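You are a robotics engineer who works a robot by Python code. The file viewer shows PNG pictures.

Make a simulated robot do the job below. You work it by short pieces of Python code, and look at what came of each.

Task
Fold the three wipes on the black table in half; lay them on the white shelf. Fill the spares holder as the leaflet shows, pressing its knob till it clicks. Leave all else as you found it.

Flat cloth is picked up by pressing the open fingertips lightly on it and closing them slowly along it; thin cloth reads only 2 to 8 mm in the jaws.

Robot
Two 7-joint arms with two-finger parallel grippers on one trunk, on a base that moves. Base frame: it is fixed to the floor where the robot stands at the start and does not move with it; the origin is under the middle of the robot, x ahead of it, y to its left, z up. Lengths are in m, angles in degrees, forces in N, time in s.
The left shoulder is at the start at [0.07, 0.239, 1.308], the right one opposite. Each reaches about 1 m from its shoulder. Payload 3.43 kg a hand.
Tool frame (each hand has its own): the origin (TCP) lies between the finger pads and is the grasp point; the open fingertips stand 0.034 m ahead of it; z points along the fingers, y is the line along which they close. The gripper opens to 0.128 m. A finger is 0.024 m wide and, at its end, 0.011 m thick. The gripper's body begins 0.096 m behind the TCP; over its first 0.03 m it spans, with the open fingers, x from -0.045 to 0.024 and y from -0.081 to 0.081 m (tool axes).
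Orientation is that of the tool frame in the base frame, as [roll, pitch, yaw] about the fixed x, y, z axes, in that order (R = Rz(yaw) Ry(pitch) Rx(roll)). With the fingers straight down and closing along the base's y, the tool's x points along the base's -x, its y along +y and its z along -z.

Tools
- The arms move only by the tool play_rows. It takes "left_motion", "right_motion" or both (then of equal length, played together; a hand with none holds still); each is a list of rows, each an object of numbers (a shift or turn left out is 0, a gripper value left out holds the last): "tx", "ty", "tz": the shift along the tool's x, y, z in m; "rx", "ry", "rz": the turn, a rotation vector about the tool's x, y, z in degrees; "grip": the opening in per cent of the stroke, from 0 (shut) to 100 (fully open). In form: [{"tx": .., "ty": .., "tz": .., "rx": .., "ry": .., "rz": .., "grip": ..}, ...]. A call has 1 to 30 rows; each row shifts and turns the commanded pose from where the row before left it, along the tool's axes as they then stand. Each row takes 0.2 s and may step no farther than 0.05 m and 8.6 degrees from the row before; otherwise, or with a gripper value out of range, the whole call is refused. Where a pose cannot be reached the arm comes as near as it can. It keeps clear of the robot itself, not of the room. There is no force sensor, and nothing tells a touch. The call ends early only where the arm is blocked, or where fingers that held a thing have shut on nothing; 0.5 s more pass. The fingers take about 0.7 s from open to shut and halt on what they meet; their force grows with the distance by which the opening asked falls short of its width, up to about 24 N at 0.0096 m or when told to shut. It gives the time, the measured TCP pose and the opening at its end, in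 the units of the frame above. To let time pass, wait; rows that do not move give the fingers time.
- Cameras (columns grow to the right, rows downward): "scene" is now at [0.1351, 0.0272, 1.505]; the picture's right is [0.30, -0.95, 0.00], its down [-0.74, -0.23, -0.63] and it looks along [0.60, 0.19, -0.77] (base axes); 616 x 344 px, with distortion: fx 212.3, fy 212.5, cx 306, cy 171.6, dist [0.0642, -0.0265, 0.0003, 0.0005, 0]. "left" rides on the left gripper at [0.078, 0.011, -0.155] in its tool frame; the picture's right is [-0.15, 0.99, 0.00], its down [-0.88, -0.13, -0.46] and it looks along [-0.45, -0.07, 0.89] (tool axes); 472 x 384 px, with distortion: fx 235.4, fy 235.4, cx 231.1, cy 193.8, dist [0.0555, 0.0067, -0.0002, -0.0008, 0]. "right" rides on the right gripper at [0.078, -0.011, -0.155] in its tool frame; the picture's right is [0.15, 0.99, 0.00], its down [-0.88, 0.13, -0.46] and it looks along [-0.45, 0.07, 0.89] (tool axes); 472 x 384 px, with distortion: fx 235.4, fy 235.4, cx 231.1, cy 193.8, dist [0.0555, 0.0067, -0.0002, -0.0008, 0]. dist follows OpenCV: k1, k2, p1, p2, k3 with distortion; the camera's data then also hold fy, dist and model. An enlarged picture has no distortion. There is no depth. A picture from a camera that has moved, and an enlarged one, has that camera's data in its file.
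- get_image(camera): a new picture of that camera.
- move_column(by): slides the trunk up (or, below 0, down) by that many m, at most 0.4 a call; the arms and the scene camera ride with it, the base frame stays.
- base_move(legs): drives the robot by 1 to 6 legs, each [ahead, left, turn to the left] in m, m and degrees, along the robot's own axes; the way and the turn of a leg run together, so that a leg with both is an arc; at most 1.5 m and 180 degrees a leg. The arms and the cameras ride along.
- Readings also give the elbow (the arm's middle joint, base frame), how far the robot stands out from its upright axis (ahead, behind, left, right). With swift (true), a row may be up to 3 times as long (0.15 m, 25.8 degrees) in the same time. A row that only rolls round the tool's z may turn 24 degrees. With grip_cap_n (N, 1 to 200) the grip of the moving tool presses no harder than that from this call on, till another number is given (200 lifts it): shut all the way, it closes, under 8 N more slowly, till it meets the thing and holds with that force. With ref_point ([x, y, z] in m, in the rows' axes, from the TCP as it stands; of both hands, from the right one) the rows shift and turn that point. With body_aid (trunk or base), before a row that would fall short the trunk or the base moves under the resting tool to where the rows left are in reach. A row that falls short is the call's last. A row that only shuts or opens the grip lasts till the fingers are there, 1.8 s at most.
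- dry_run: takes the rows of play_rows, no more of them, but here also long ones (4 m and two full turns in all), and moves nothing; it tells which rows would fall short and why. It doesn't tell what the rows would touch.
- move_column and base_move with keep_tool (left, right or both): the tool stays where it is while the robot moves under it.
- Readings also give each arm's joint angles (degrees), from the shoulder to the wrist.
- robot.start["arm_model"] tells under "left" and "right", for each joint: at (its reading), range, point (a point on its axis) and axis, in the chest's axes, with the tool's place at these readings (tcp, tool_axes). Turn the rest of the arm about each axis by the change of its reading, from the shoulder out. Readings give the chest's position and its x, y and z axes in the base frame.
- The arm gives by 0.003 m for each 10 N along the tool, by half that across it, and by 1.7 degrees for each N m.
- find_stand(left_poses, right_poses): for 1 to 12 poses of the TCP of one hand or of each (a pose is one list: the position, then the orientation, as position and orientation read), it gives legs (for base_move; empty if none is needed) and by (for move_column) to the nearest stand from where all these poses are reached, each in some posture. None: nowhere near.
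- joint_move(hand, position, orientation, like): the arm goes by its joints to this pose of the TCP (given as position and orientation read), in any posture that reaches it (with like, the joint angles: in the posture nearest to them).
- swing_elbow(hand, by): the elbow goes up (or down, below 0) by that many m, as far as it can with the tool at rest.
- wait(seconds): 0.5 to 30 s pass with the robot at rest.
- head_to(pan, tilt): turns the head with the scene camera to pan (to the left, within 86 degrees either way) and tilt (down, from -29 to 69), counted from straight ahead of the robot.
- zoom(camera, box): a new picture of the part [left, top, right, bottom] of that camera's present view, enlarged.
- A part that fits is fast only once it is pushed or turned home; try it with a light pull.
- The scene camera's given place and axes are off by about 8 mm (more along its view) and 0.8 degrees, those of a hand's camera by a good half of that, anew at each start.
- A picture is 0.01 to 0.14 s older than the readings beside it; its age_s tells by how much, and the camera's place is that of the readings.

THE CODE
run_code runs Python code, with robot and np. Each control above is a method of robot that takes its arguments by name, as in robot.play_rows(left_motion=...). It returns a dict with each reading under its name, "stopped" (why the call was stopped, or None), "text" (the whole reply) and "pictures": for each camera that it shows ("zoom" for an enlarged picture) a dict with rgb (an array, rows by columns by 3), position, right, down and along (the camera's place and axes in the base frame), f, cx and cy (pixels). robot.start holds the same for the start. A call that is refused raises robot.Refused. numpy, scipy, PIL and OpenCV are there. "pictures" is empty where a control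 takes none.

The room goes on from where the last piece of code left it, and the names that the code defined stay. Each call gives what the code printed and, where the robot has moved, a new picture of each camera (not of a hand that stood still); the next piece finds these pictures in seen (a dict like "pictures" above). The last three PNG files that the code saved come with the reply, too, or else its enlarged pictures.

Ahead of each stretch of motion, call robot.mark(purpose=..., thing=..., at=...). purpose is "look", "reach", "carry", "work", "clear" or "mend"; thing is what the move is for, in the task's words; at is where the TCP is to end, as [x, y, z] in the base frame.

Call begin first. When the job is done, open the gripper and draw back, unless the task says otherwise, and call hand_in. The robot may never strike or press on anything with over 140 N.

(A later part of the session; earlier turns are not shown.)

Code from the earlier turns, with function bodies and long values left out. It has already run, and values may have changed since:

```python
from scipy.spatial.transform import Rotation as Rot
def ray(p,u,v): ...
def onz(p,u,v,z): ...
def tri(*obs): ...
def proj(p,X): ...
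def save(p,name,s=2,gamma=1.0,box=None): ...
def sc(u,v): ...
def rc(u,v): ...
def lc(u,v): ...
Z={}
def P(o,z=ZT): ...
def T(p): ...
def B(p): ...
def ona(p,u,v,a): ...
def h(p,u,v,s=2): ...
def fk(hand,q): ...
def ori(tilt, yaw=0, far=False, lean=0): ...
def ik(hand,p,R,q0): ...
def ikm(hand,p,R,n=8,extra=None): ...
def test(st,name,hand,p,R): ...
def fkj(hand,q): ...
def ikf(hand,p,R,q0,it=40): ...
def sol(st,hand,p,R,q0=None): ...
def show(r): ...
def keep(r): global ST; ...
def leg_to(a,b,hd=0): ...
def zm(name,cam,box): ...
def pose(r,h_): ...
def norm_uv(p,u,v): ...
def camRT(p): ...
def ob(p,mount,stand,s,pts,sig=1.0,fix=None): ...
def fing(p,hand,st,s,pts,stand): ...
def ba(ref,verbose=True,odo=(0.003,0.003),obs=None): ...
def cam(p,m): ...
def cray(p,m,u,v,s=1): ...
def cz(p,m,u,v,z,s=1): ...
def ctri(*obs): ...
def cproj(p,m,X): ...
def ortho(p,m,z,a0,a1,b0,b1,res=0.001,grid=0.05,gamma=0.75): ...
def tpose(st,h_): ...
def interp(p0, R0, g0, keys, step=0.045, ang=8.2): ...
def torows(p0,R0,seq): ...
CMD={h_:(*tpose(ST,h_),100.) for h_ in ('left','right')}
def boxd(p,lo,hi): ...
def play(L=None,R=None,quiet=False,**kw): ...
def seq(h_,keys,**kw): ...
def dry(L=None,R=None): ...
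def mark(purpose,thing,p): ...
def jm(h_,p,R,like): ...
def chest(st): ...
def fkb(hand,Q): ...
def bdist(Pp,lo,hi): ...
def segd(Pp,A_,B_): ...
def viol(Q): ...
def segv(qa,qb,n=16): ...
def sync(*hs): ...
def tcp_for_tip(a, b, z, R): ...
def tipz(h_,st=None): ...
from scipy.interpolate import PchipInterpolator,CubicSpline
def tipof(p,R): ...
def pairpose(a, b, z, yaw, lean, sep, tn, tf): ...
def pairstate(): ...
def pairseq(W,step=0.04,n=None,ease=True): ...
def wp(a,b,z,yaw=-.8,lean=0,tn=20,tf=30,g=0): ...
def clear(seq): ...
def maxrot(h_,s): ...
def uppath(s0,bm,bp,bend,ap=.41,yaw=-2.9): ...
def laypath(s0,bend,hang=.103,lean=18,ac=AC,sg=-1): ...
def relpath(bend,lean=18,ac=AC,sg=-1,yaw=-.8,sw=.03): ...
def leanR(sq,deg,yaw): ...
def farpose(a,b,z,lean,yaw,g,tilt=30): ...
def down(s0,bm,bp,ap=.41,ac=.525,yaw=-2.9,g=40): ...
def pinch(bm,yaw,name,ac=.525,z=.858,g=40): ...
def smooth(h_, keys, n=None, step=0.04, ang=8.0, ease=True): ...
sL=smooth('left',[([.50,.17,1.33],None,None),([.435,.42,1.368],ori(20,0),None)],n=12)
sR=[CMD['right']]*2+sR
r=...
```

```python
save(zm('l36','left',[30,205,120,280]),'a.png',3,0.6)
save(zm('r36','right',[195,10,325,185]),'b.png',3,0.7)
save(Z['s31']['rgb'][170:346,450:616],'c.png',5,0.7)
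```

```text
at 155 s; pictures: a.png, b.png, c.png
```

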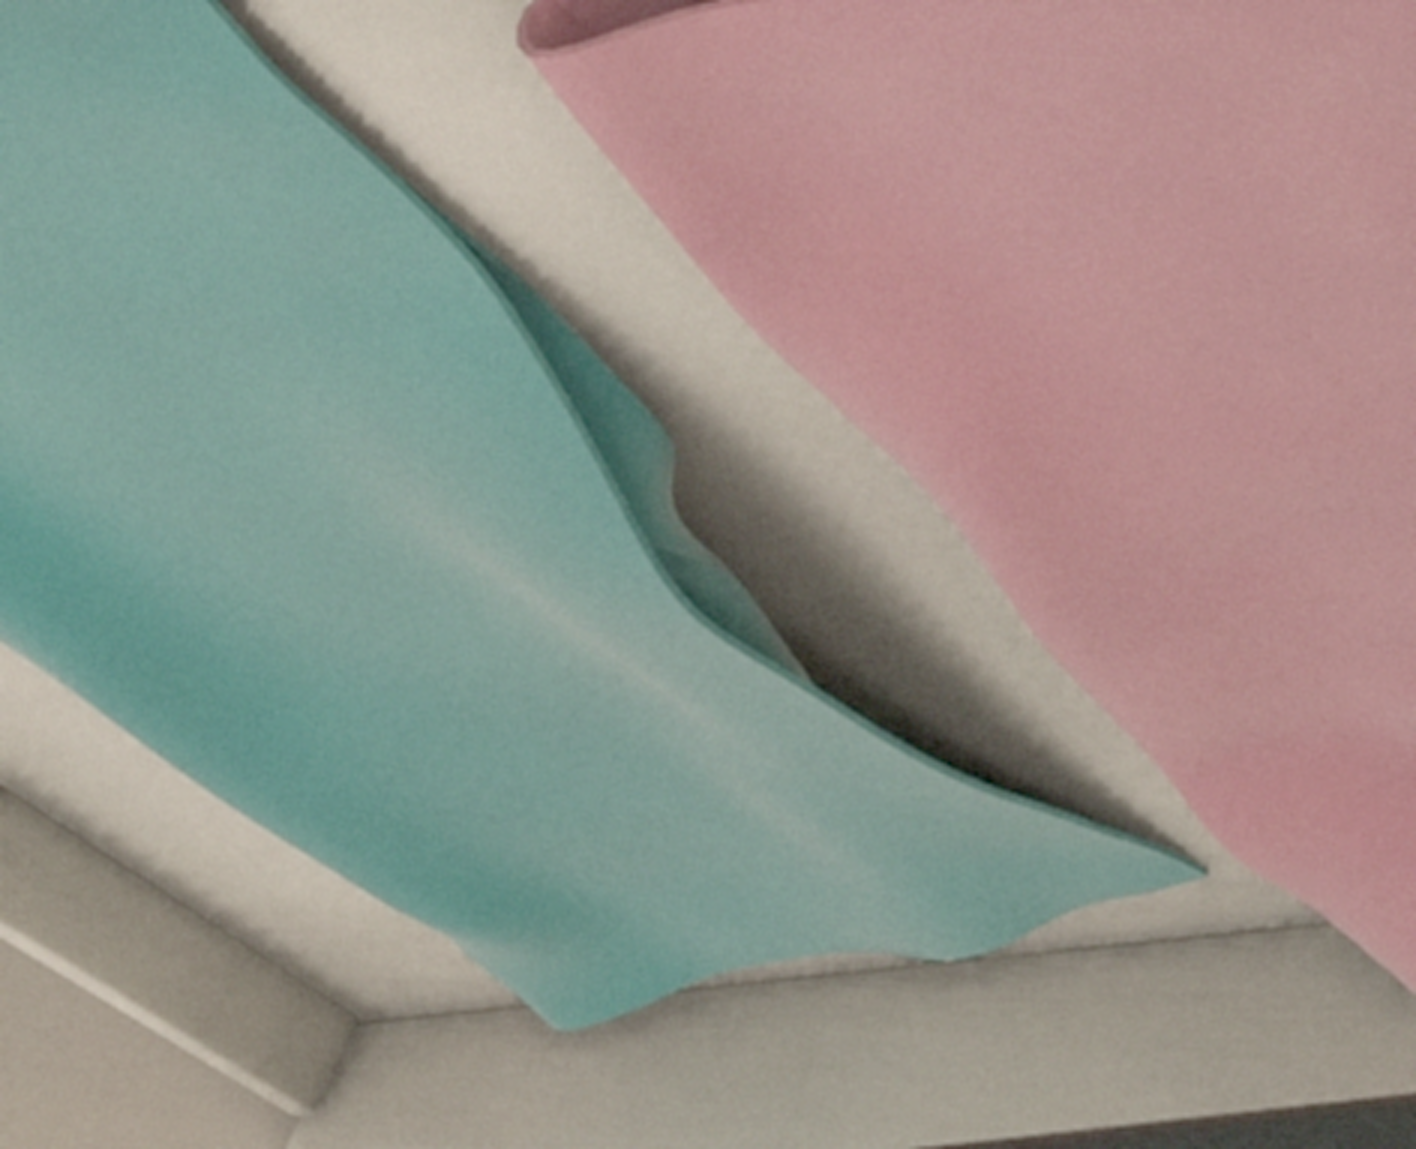

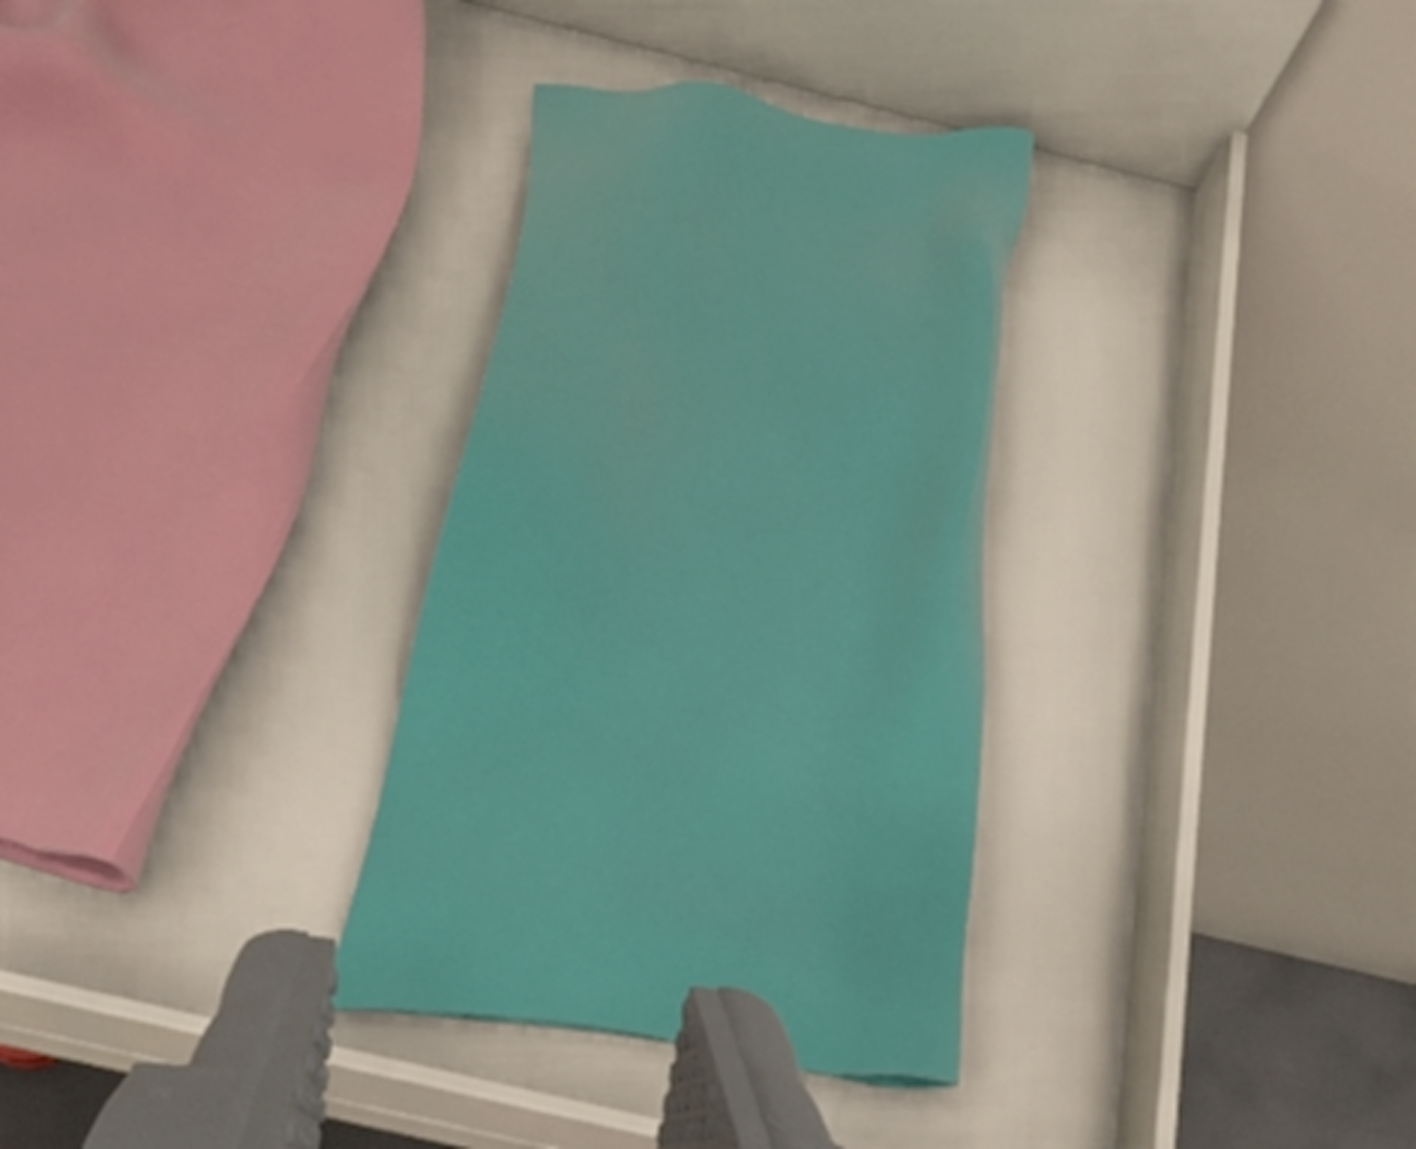

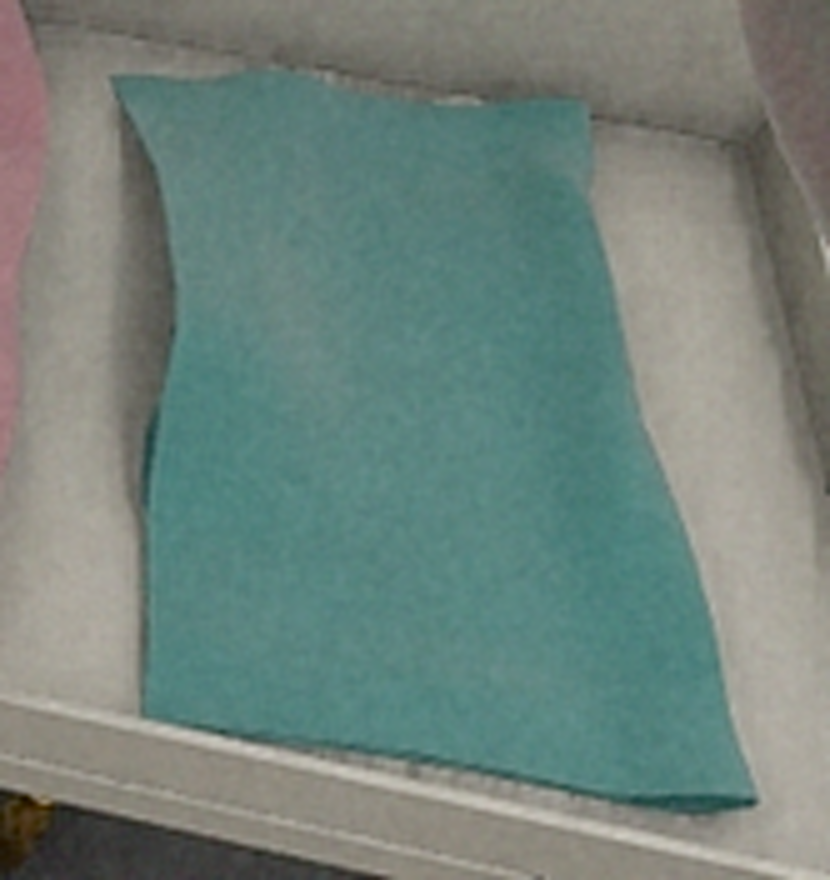

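```python
print('teal top far corner',ctri((Z['l36'],'left',1207,872,3),(Z['r36'],'right',534,84,3)))
print('bump',ctri((Z['l36'],'left',945,960,3),(Z['r36'],'right',700,82,3)))
print('far crease end',ctri((Z['l36'],'left',562,1028,3),(Z['r36'],'right',1032,130,3)))
print('fold start',cz(Z['l36'],'left',672,445,1.18,3),cz(Z['l36'],'left',810,680,1.183,3))
print('crease',[cz(Z['r36'],'right',u,v,1.184,3) for u,v in ((958,1085),(968,930),(984,690),(988,480),(1002,290))])
print('near left',cz(Z['r36'],'right',335,1005,1.181,3))
print('pink hump',ctri((Z['s36'],'scene',835,187,2),(Z['l35'],'left',510,648,2)),ctri((Z['s36'],'scene',340,293,2),(Z['l35'],'left',680,532,2),(Z['r35'],'right',392,52,2)))
print('pink near',ctri((Z['r35'],'right',64,573,2),(Z['l35'],'left',584,132,2)),ctri((Z['r35'],'right',99,640,2),(Z['l35'],'left',483,104,2)))
```

```text
teal top far corner (array([ 0.8225, -0.1062,  1.1798]), array([0.0005, 0.0005]))
bump (array([ 0.8173, -0.1447,  1.1938]), array([0.0005, 0.0005]))
far crease end (array([ 0.8336, -0.2249,  1.1898]), array([0.0004, 0.0004]))
fold start [ 0.6865 -0.1138  1.18  ] [ 0.7454 -0.1283  1.183 ]
crease [array([ 0.5877, -0.233 ,  1.184 ]), array([ 0.6219, -0.2318,  1.184 ]), array([ 0.6795, -0.2298,  1.184 ]), array([ 0.7345, -0.2256,  1.184 ]), array([ 0.7899, -0.2239,  1.184 ])]
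near left [ 0.5779 -0.1108  1.181 ]
pink hump (array([ 0.8404, -0.0665,  1.1995]), array([0.0011, 0.0011])) (array([0.7797, 0.0187, 1.1981]), array([0.0007, 0.0001, 0.0007]))
pink near (array([0.6115, 0.0568, 1.1785]), array([0.0004, 0.0004])) (array([0.5934, 0.0399, 1.1824]), array([0.0006, 0.0006]))
at 155 s; pictures: none, as the robot has not moved
```

```python
sync();sep=.174;ac=.7035;bc=-.206;yw=2.5;G=31
(pl,Rl),(pr,Rr)=pairpose(ac,bc,1.196,yw,0,sep,20,30)
sR=smooth('right',[([.66,-.175,1.30],ori(36,3,True),G),(pr+[-.015,0,.035],Rr,G),(pr,Rr,G)],n=10)
sL=smooth('left',[([.50,.02,1.33],None,None),(pl+[-.02,.025,.045],Rl,G),(pl,Rl,G)],n=15)
print(clear(sL[:-2]),clear(sR[:-2]));dry(sL,sR)
mark('mend','teal wipe',pr-[0,0,.015])
r=play(sL,sR);sync()
save(zm('r37','right',[110,95,350,275]),'a.png',2,0.7)
save(zm('l37','left',[130,90,350,260]),'b.png',2,0.7)
```

```text
(0.042, 'f2', 12) (0.039, 'f1', 7)
dry: every row is in reach
left at [ 0.6047 -0.2143  1.2319] err mm [-0.3 -4.  -0.2] deg [ 0.1  -0.1  -0.07] w 0.0393 q [95.1, 1.0, -95.4, 89.1, -105.3, 85.1, -88.4] elb [0.47 0.12 1.48]
right at [ 0.7735 -0.2077  1.2311] err mm [ 0.  -4.8 -0.3] deg [ 0.19 -0.29  0.  ] w 0.039 q [92.6, 24.3, -96.1, 83.5, -114.0, 69.5, 62.8] elb [ 0.45 -0.48  1.46]
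t 159.4 stopped None chest z 1.4494
at 159 s; pictures: scene, right, left, a.png, b.png
```

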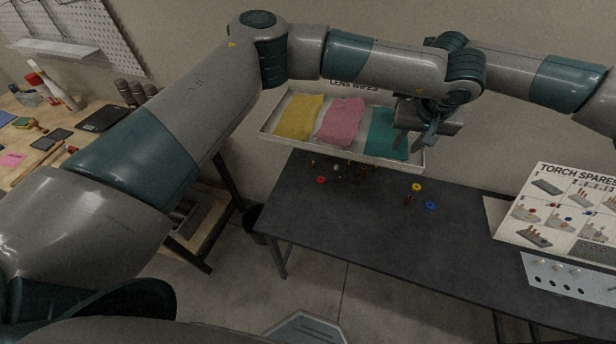

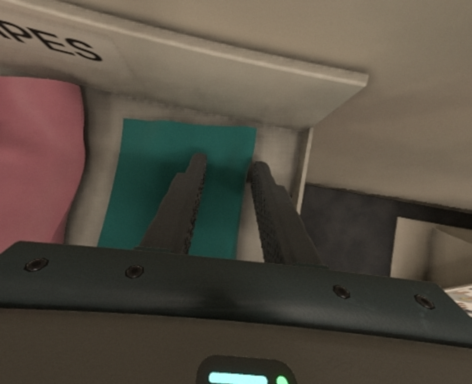

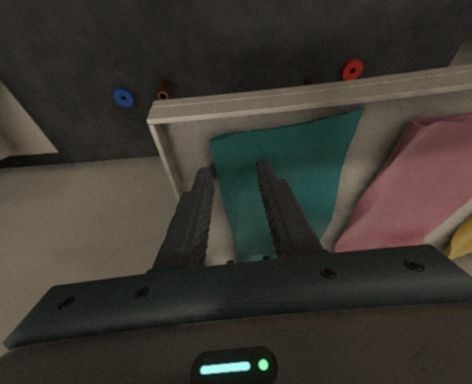

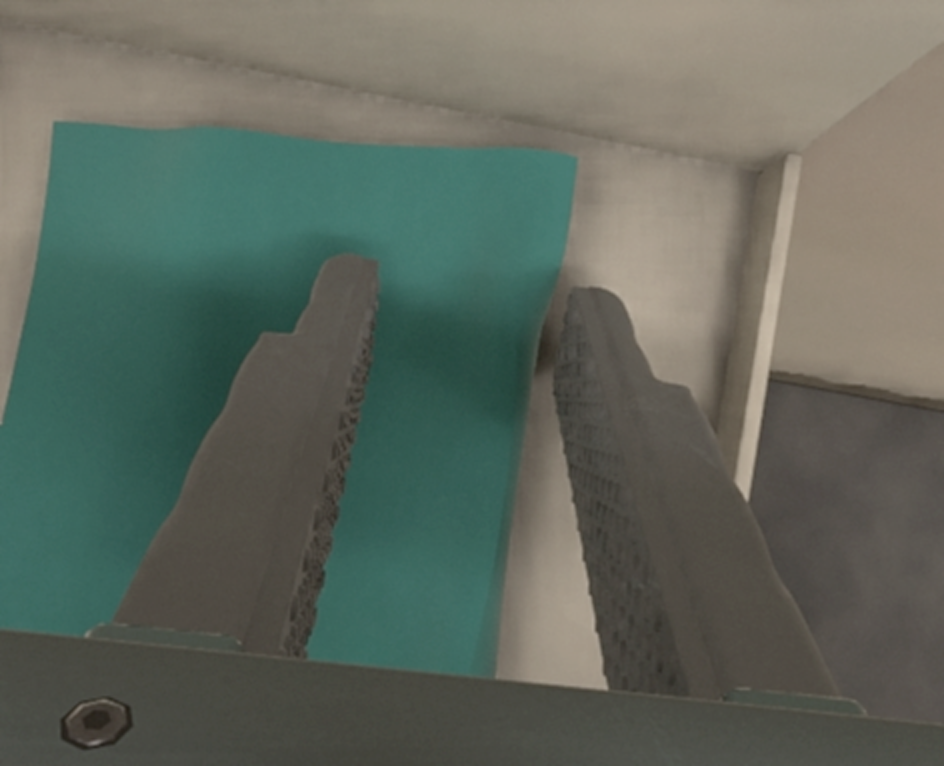

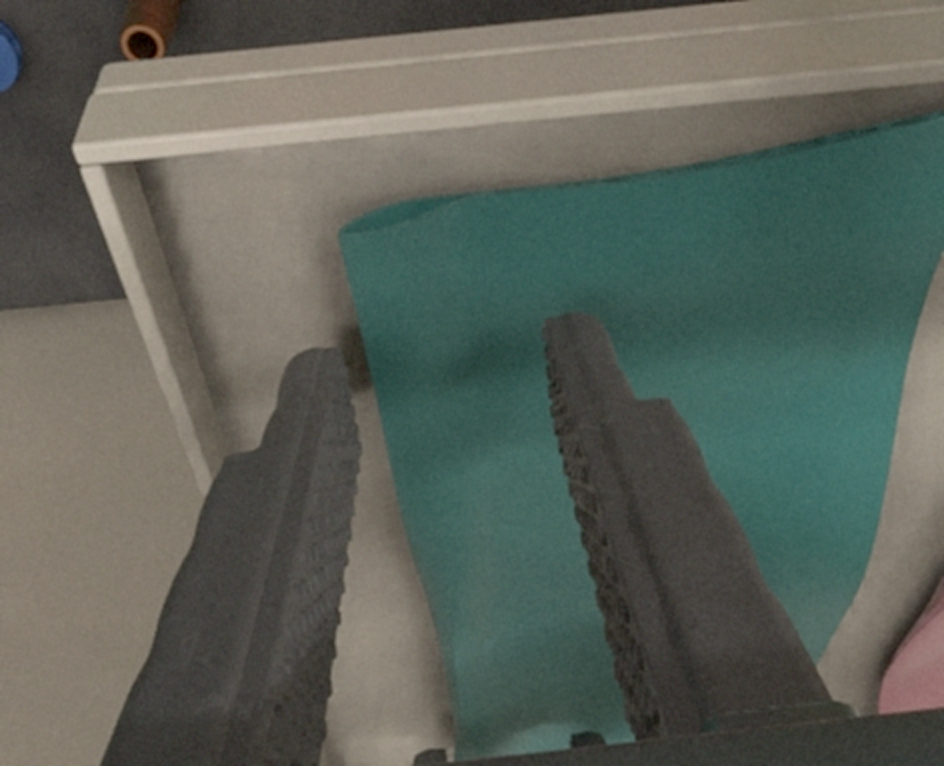

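```python
bc=-.2085
(pl,Rl),(pr,Rr)=pairpose(ac,bc,1.1792,yw,0,sep,20,30);u=np.array([0,0,.0004])
sL=seq('left',[(pl+[0,0,.007],Rl,G,1),(pl,Rl,G,1),(pl+u/4,Rl,G,1),(pl+u,None,0,9),(None,None,0,1)]);sR=seq('right',[(pr+[0,0,.007],Rr,G,1),(pr,Rr,G,1),(pr+u/4,Rr,G,1),(pr+u,None,0,9),(None,None,0,1)])
r=play(sL,sR);print(tipz('left'),tipz('right'))
save(zm('r38','right',[130,105,320,255]),'a.png',2,0.6)
save(zm('l38','left',[160,100,330,230]),'b.png',2,0.6)
```

```text
left at [ 0.6052 -0.2125  1.2178] err mm [0.3 0.3 2.1] deg [ 0.29 -0.19  0.2 ] w 0.0099 q [94.1, 1.0, -96.4, 89.1, -106.4, 84.4, -87.8] elb [0.47 0.12 1.48]
right at [ 0.7729 -0.205   1.2173] err mm [-0.6  0.5  2.3] deg [ 0.26  0.11 -0.05] w 0.0055 q [91.4, 23.9, -96.1, 82.9, -114.7, 69.0, 63.0] elb [ 0.45 -0.48  1.46]
t 170.6 stopped stopped in row 11 (right hand): the held thing left the tool; the commanded pose is now the measured one chest z 1.4493
time: 170.6
left_position: [0.5898, 0.2522, 1.2178]
left_orientation: [179.7, 20.2, -134.9]
left_width: 0.0099
left_joint angles: [94.1, 1.0, -96.4, 89.1, -106.4, 84.4, -87.8]
left_elbow: [0.267, 0.403, 1.476]
right_position: [0.7083, 0.371, 1.2173]
right_orientation: [-179.7, -29.9, 44.8]
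right_width: 0.0055
right_joint angles: [91.4, 23.9, -96.1, 82.9, -114.7, 69.0, 63.0]
right_elbow: [0.656, -0.051, 1.456]
left joints allow a turn about the tool's z of: [80.0, -100.0]
right joints allow a turn about the tool's z of: [120.0, -240.0]
trunk travel left (down, up): [-0.93, 0.01]
robot x, y, heading: [0.0453, -0.0908, 42.9]
stands out: [0.83, 0.3, 0.3, 0.46]
chest position: [0.053, -0.0889, 1.4493]
chest axes: [[0.7338, 0.6793, -0.0048], [-0.6793, 0.7338, 0.0008], [0.004, 0.0027, 1.0]]
head pan, tilt: [17.3, 50.6]
stopped in row 11 (right hand): the held thing left the tool; the commanded pose is now the measured one
[np.float64(1.1817), np.float64(1.1818)] [np.float64(1.1819), np.float64(1.1818)]
at 171 s; pictures: scene, right, left, a.png, b.png
```

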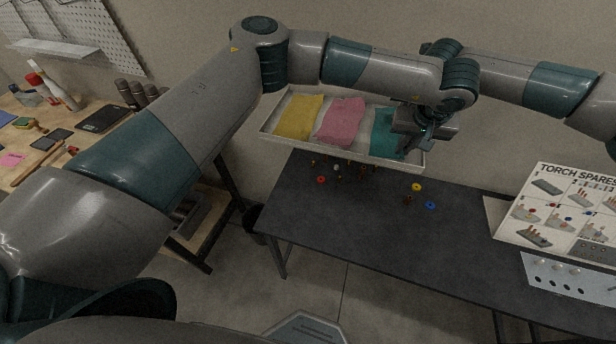

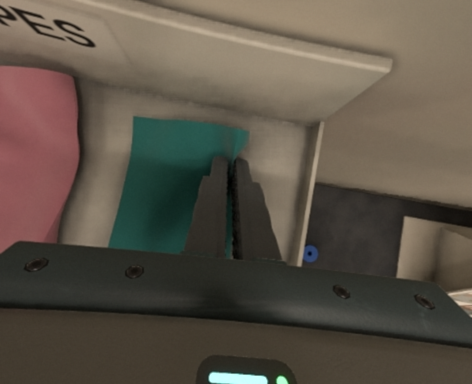

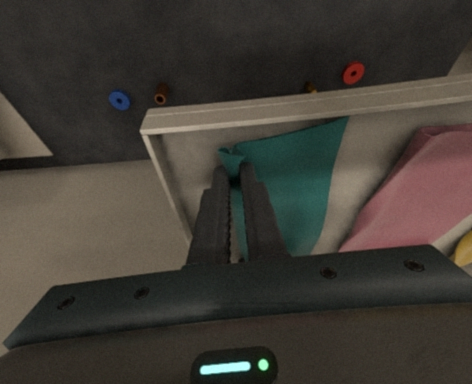

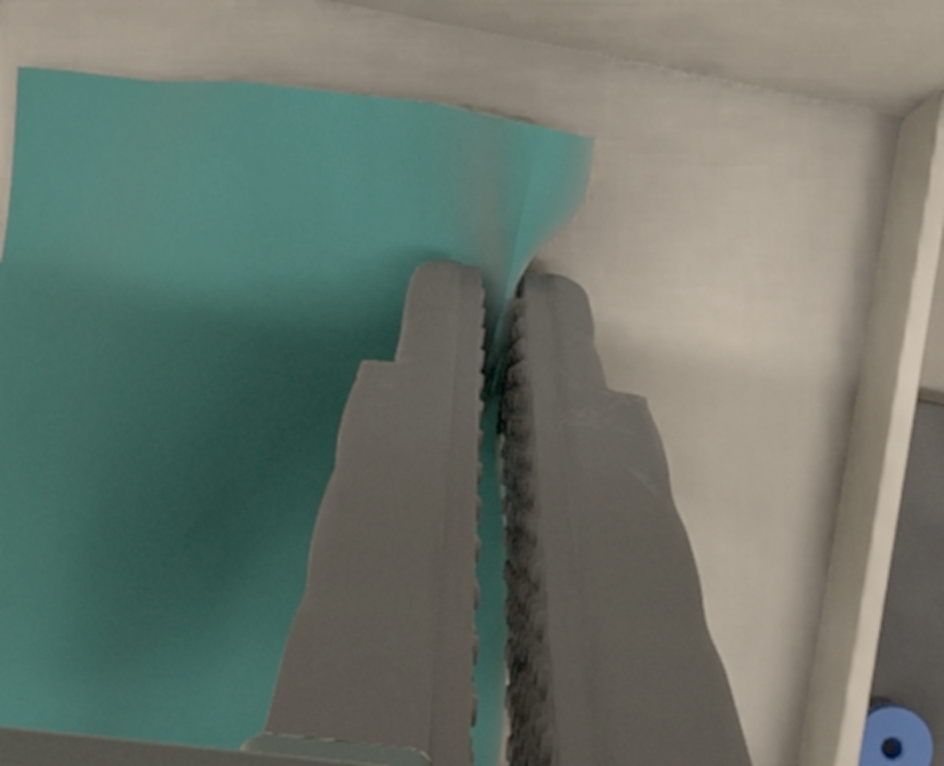

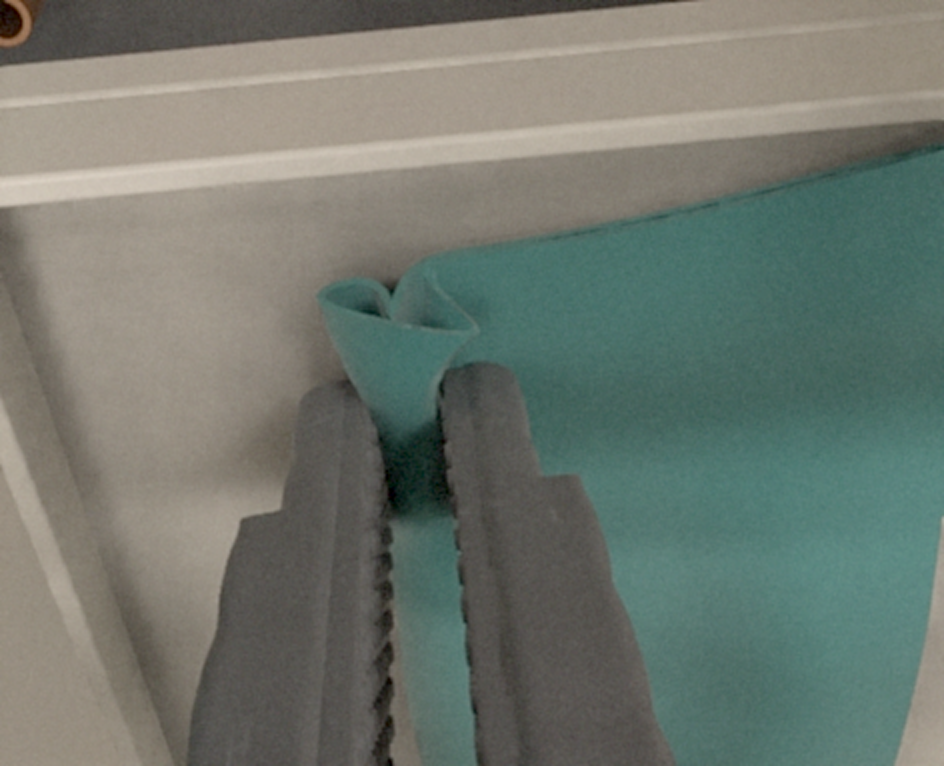

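```python
gl=31*(1-8/9)
CMD['left']=(*tpose(ST,'left'),gl);CMD['right']=(*tpose(ST,'right'),gl)
s0=pairstate();print(s0);sep=s0[5]
W=[s0,wp(ac,-.203,1.198,yw),wp(ac,-.15,1.258,1.5),wp(ac,-.115,1.297,0),wp(ac,-.10,1.308,-.5)]
uL,uR=pairseq(W,0.018)
uL=[(*CMD['left'][:2],gl)]+[(p,R,gl) for p,R,g in uL];uR=[(CMD['right'][0]+[0,0,.0002],CMD['right'][1],0)]+[(p,R,0) for p,R,g in uR]
dry(uL,uR)
mark('mend','teal wipe',uR[-1][0])
r=play(uL,uR)
save(zm('s39','scene',[320,60,440,175]),'a.png',2,0.7)
save(zm('l39','left',[160,50,320,200]),'b.png',2,0.6)
save(zm('r39','right',[170,90,310,210]),'c.png',2,0.6)
```

```text
[ 0.7034 -0.208   1.1818  2.5439  0.      0.173  20.1635 29.8591  3.4444]
dry: every row is in reach
left at [ 0.6051 -0.1002  1.3432] err mm [-0.3 -1.1 -0.9] deg [-0.19  0.1   0.23] w 0.0099 q [103.5, 16.4, -89.3, 100.2, -96.5, 89.6, -96.7] elb [0.45 0.23 1.55]
right at [ 0.7727 -0.1018  1.3427] err mm [-0.3 -1.2 -0.7] deg [-0.35 -0.2   0.1 ] w 0.0034 q [100.3, 10.5, -91.4, 72.8, -108.0, 80.1, 64.8] elb [ 0.46 -0.38  1.52]
t 174.3 stopped None chest z 1.4494
at 175 s; pictures: scene, right, left, a.png, b.png, c.png
```

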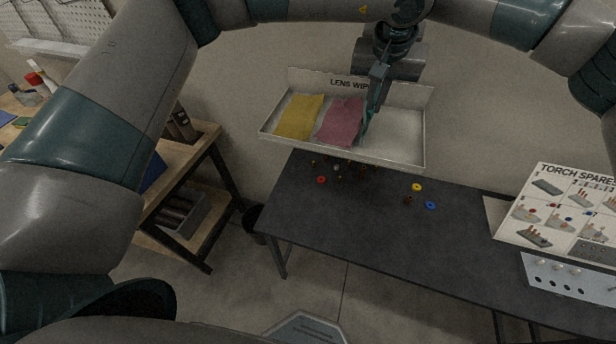

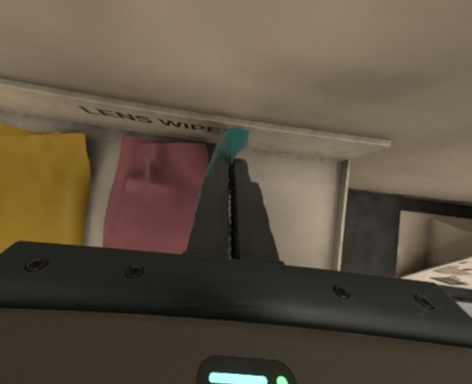

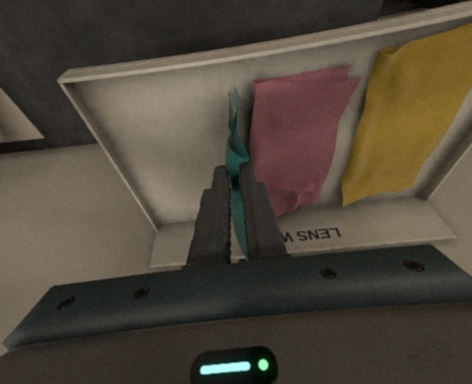

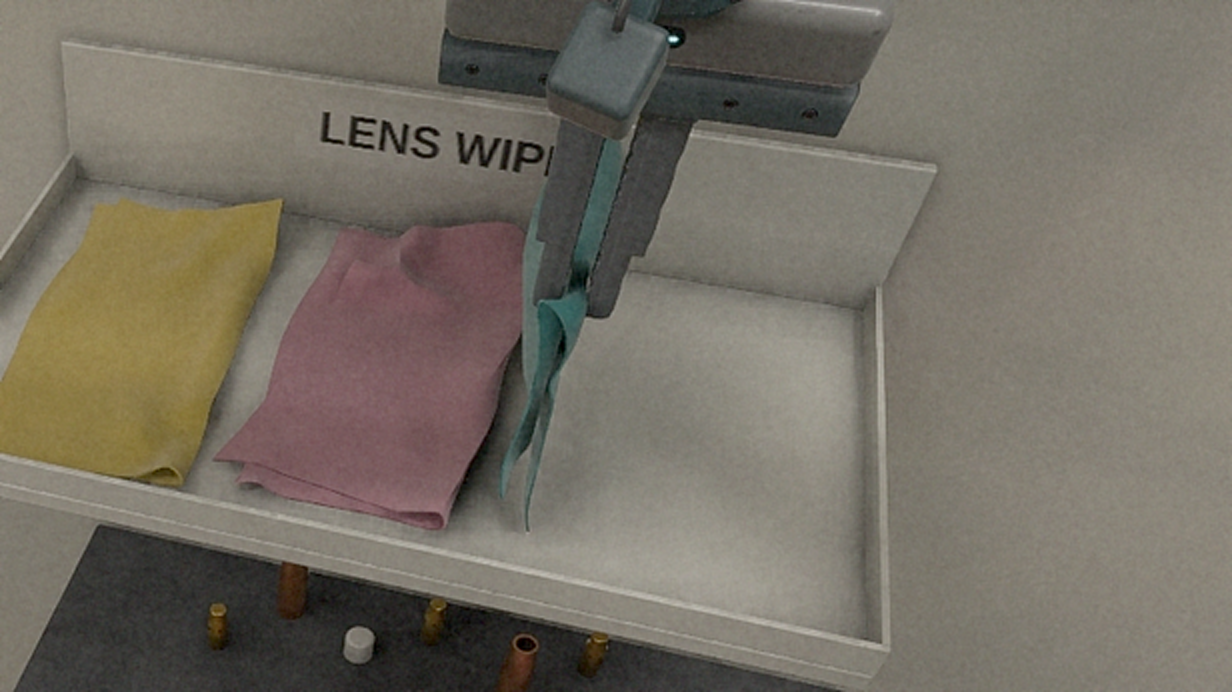

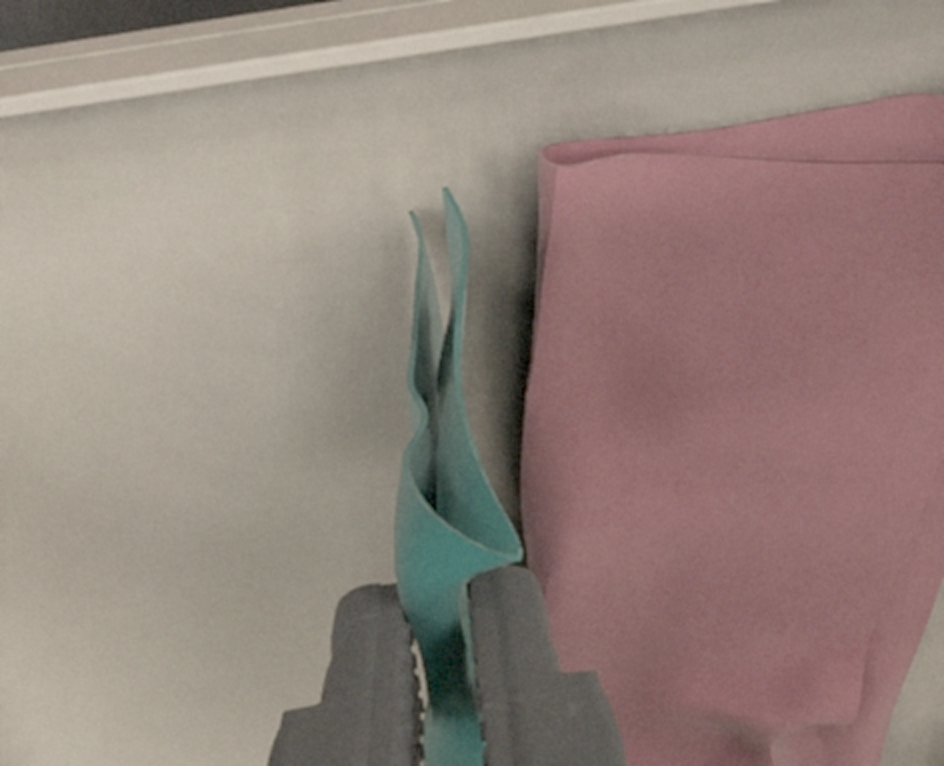

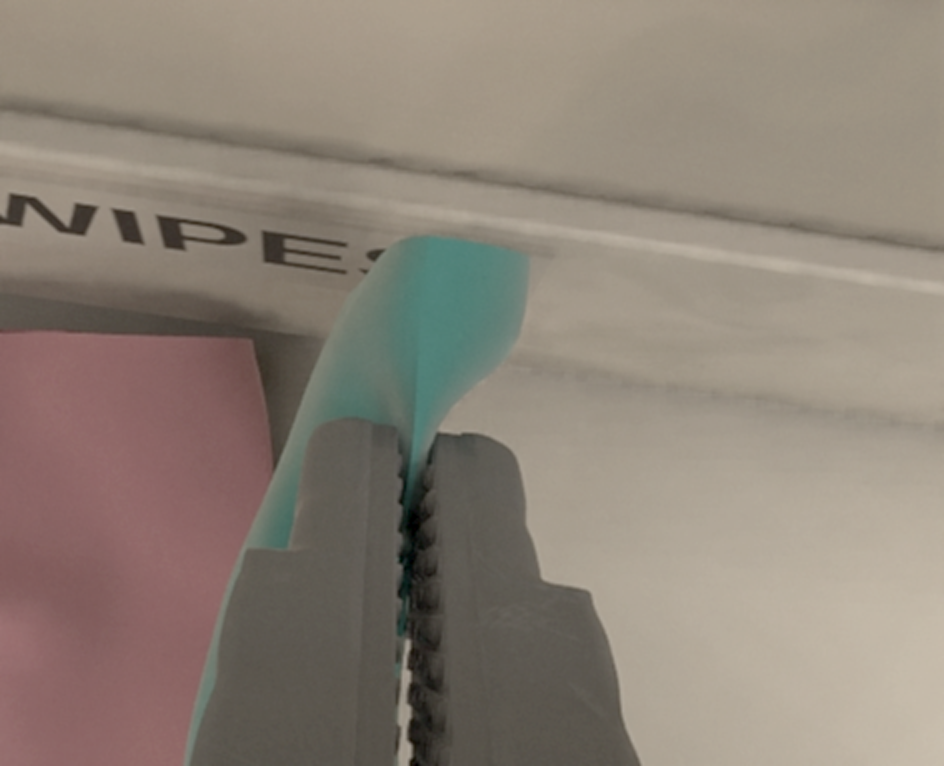

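```python
print(ctri((Z['s39'],'scene',500,497,2),(Z['l39'],'left',446,187,2)),ctri((Z['s39'],'scene',528,532,2),(Z['l39'],'left',411,210,2)))
s0=pairstate();ac2=.701
W=[s0,wp(ac2,-.085,1.335,-.5),wp(ac2,-.062,1.335,-.5)]
uL,uR=pairseq(W,0.018,ease=False)
W=[W[-1],wp(ac2,-.070,1.312,-.5),wp(ac2,-.108,1.290,-.5,2),wp(ac2,-.150,1.264,-.5,8),wp(ac2,-.222,1.191,-.5,16)]
lL,lR=pairseq(W,0.018)
sL=[(p,R,gl) for p,R,g in uL+[uL[-1]]+lL];sR=[(p,R,0) for p,R,g in uR+[uR[-1]]+lR]
dry(sL,sR)
mark('mend','teal wipe',sR[-1][0])
r=play(sL,sR)
save(zm('s40','scene',[335,85,445,175]),'a.png',2,0.7)
save(zm('l40','left',[190,80,380,280]),'b.png',2,0.6)
save(zm('r40','right',[90,90,290,260]),'c.png',2,0.6)
```

```text
(array([ 0.5808, -0.0905,  1.2191]), array([0.0008, 0.0008])) (array([ 0.6005, -0.1036,  1.1823]), array([0.0055, 0.0055]))
dry: every row is in reach
left at [ 0.6028 -0.2319  1.2247] err mm [ 0.  -0.8 -1. ] deg [ 0.01 -0.21 -0.16] w 0.0099 q [96.8, -9.6, -100.6, 77.8, -102.7, 93.9, -96.5] elb [0.46 0.04 1.49]
right at [ 0.7711 -0.234   1.2246] err mm [ 0.7 -1.6 -0.5] deg [-0.08  0.14  0.08] w 0.0034 q [86.8, 32.6, -88.5, 86.5, -110.9, 60.7, 63.6] elb [ 0.42 -0.54  1.43]
t 179.8 stopped None chest z 1.4497
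at 180 s; pictures: scene, right, left, a.png, b.png, c.png
```

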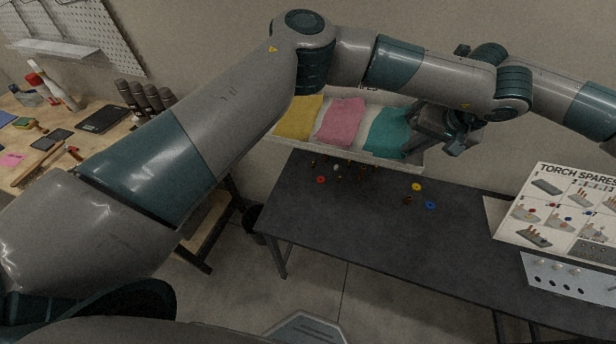

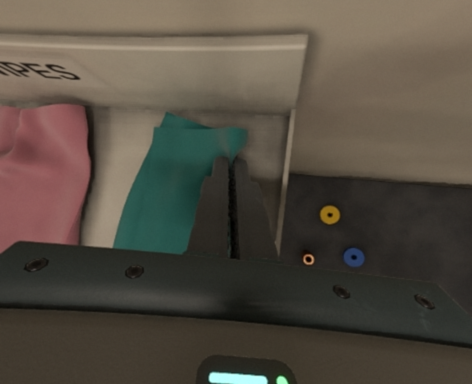

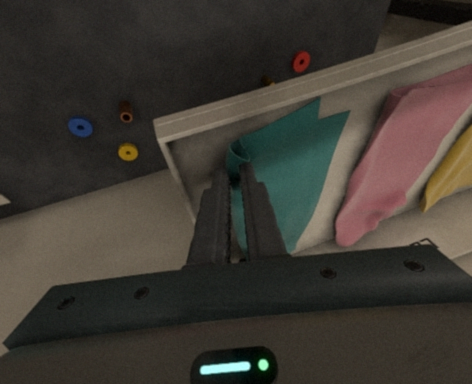

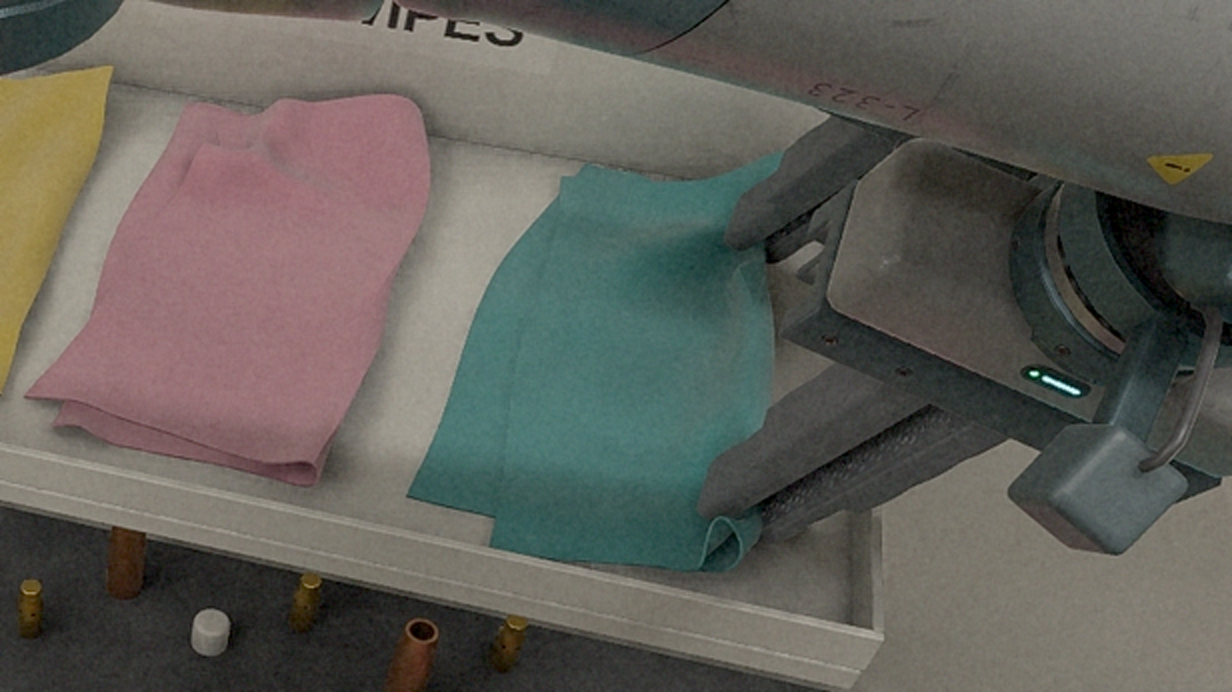

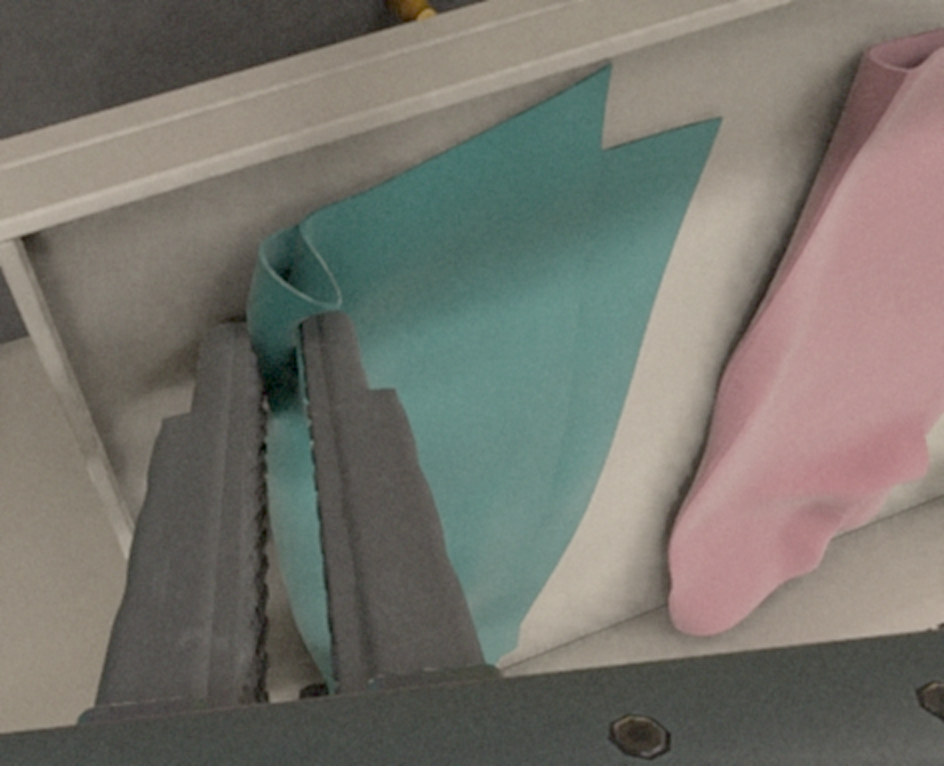

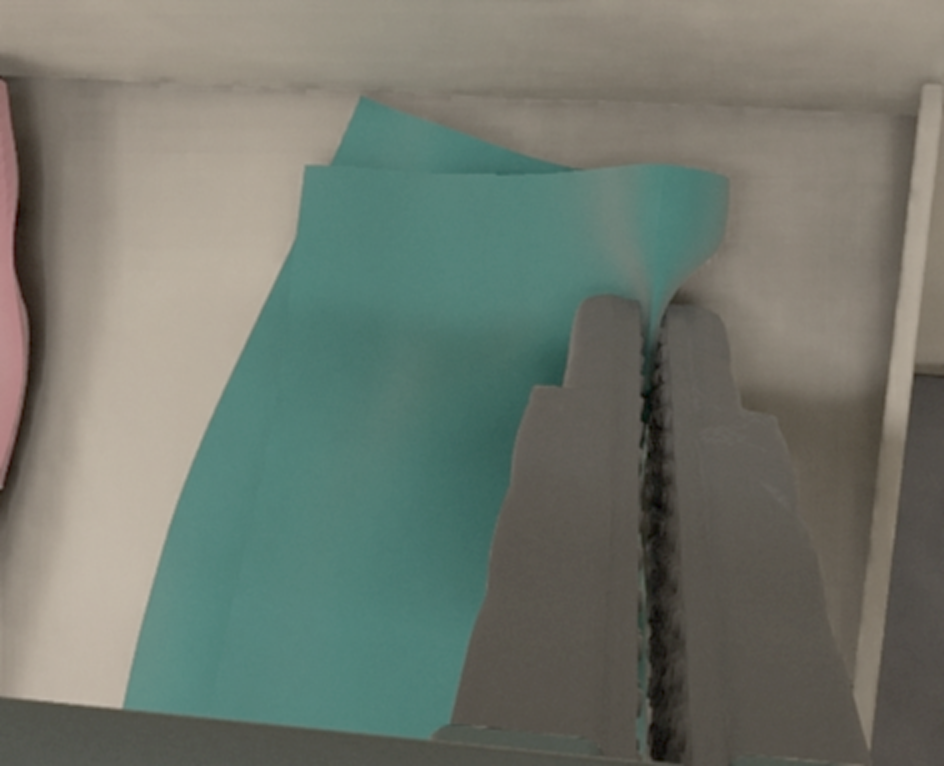

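```python
L=[];R=[]
for k,(db,z_,g,da) in enumerate([(0,1.192,16,0),(-.004,1.193,18,0),(-.014,1.197,18,0),(-.022,1.212,18,0),(-.022,1.232,18,-.004),(-.012,1.25,18,-.02)]):
    R.append((*pairpose(ac2+da,-.222+db,z_,-.5,16-2*k,sep,20,30)[1],g))
for k,(db,z_,g) in enumerate([(0,1.192,20),(.001,1.194,24),(.002,1.205,24),(.008,1.222,24),(.025,1.232,24),(.05,1.23,24)]):
    L.append((*pairpose(ac2-(.0 if k<3 else .008*(k-2)),-.222+db,z_,-.5,16-2.6*k,sep,20,30)[0],g))
dry(L,R)
mark('clear','teal wipe',R[-1][0])
r=play(L,R)
save(zm('s41','scene',[335,85,445,175]),'a.png',2,0.7)
save(zm('l41','left',[150,80,350,280]),'b.png',2,0.6)
save(zm('r41','right',[90,90,290,260]),'c.png',2,0.6)
```

```text
dry: every row is in reach
left at [ 0.5785 -0.1732  1.2653] err mm [-0.4 -0.2 -0.7] deg [-0.09 -0.13  0.16] w 0.0307 q [98.6, 5.9, -94.3, 98.2, -102.4, 88.9, -88.5] elb [0.47 0.15 1.51]
right at [ 0.7503 -0.239   1.2848] err mm [-0.2 -0.6 -0.5] deg [-0.2  -0.07  0.14] w 0.0234 q [94.6, 31.2, -90.9, 90.4, -110.4, 72.2, 65.0] elb [ 0.43 -0.53  1.48]
t 181.9 stopped None chest z 1.4495
at 182 s; pictures: scene, right, left, a.png, b.png, c.png
```

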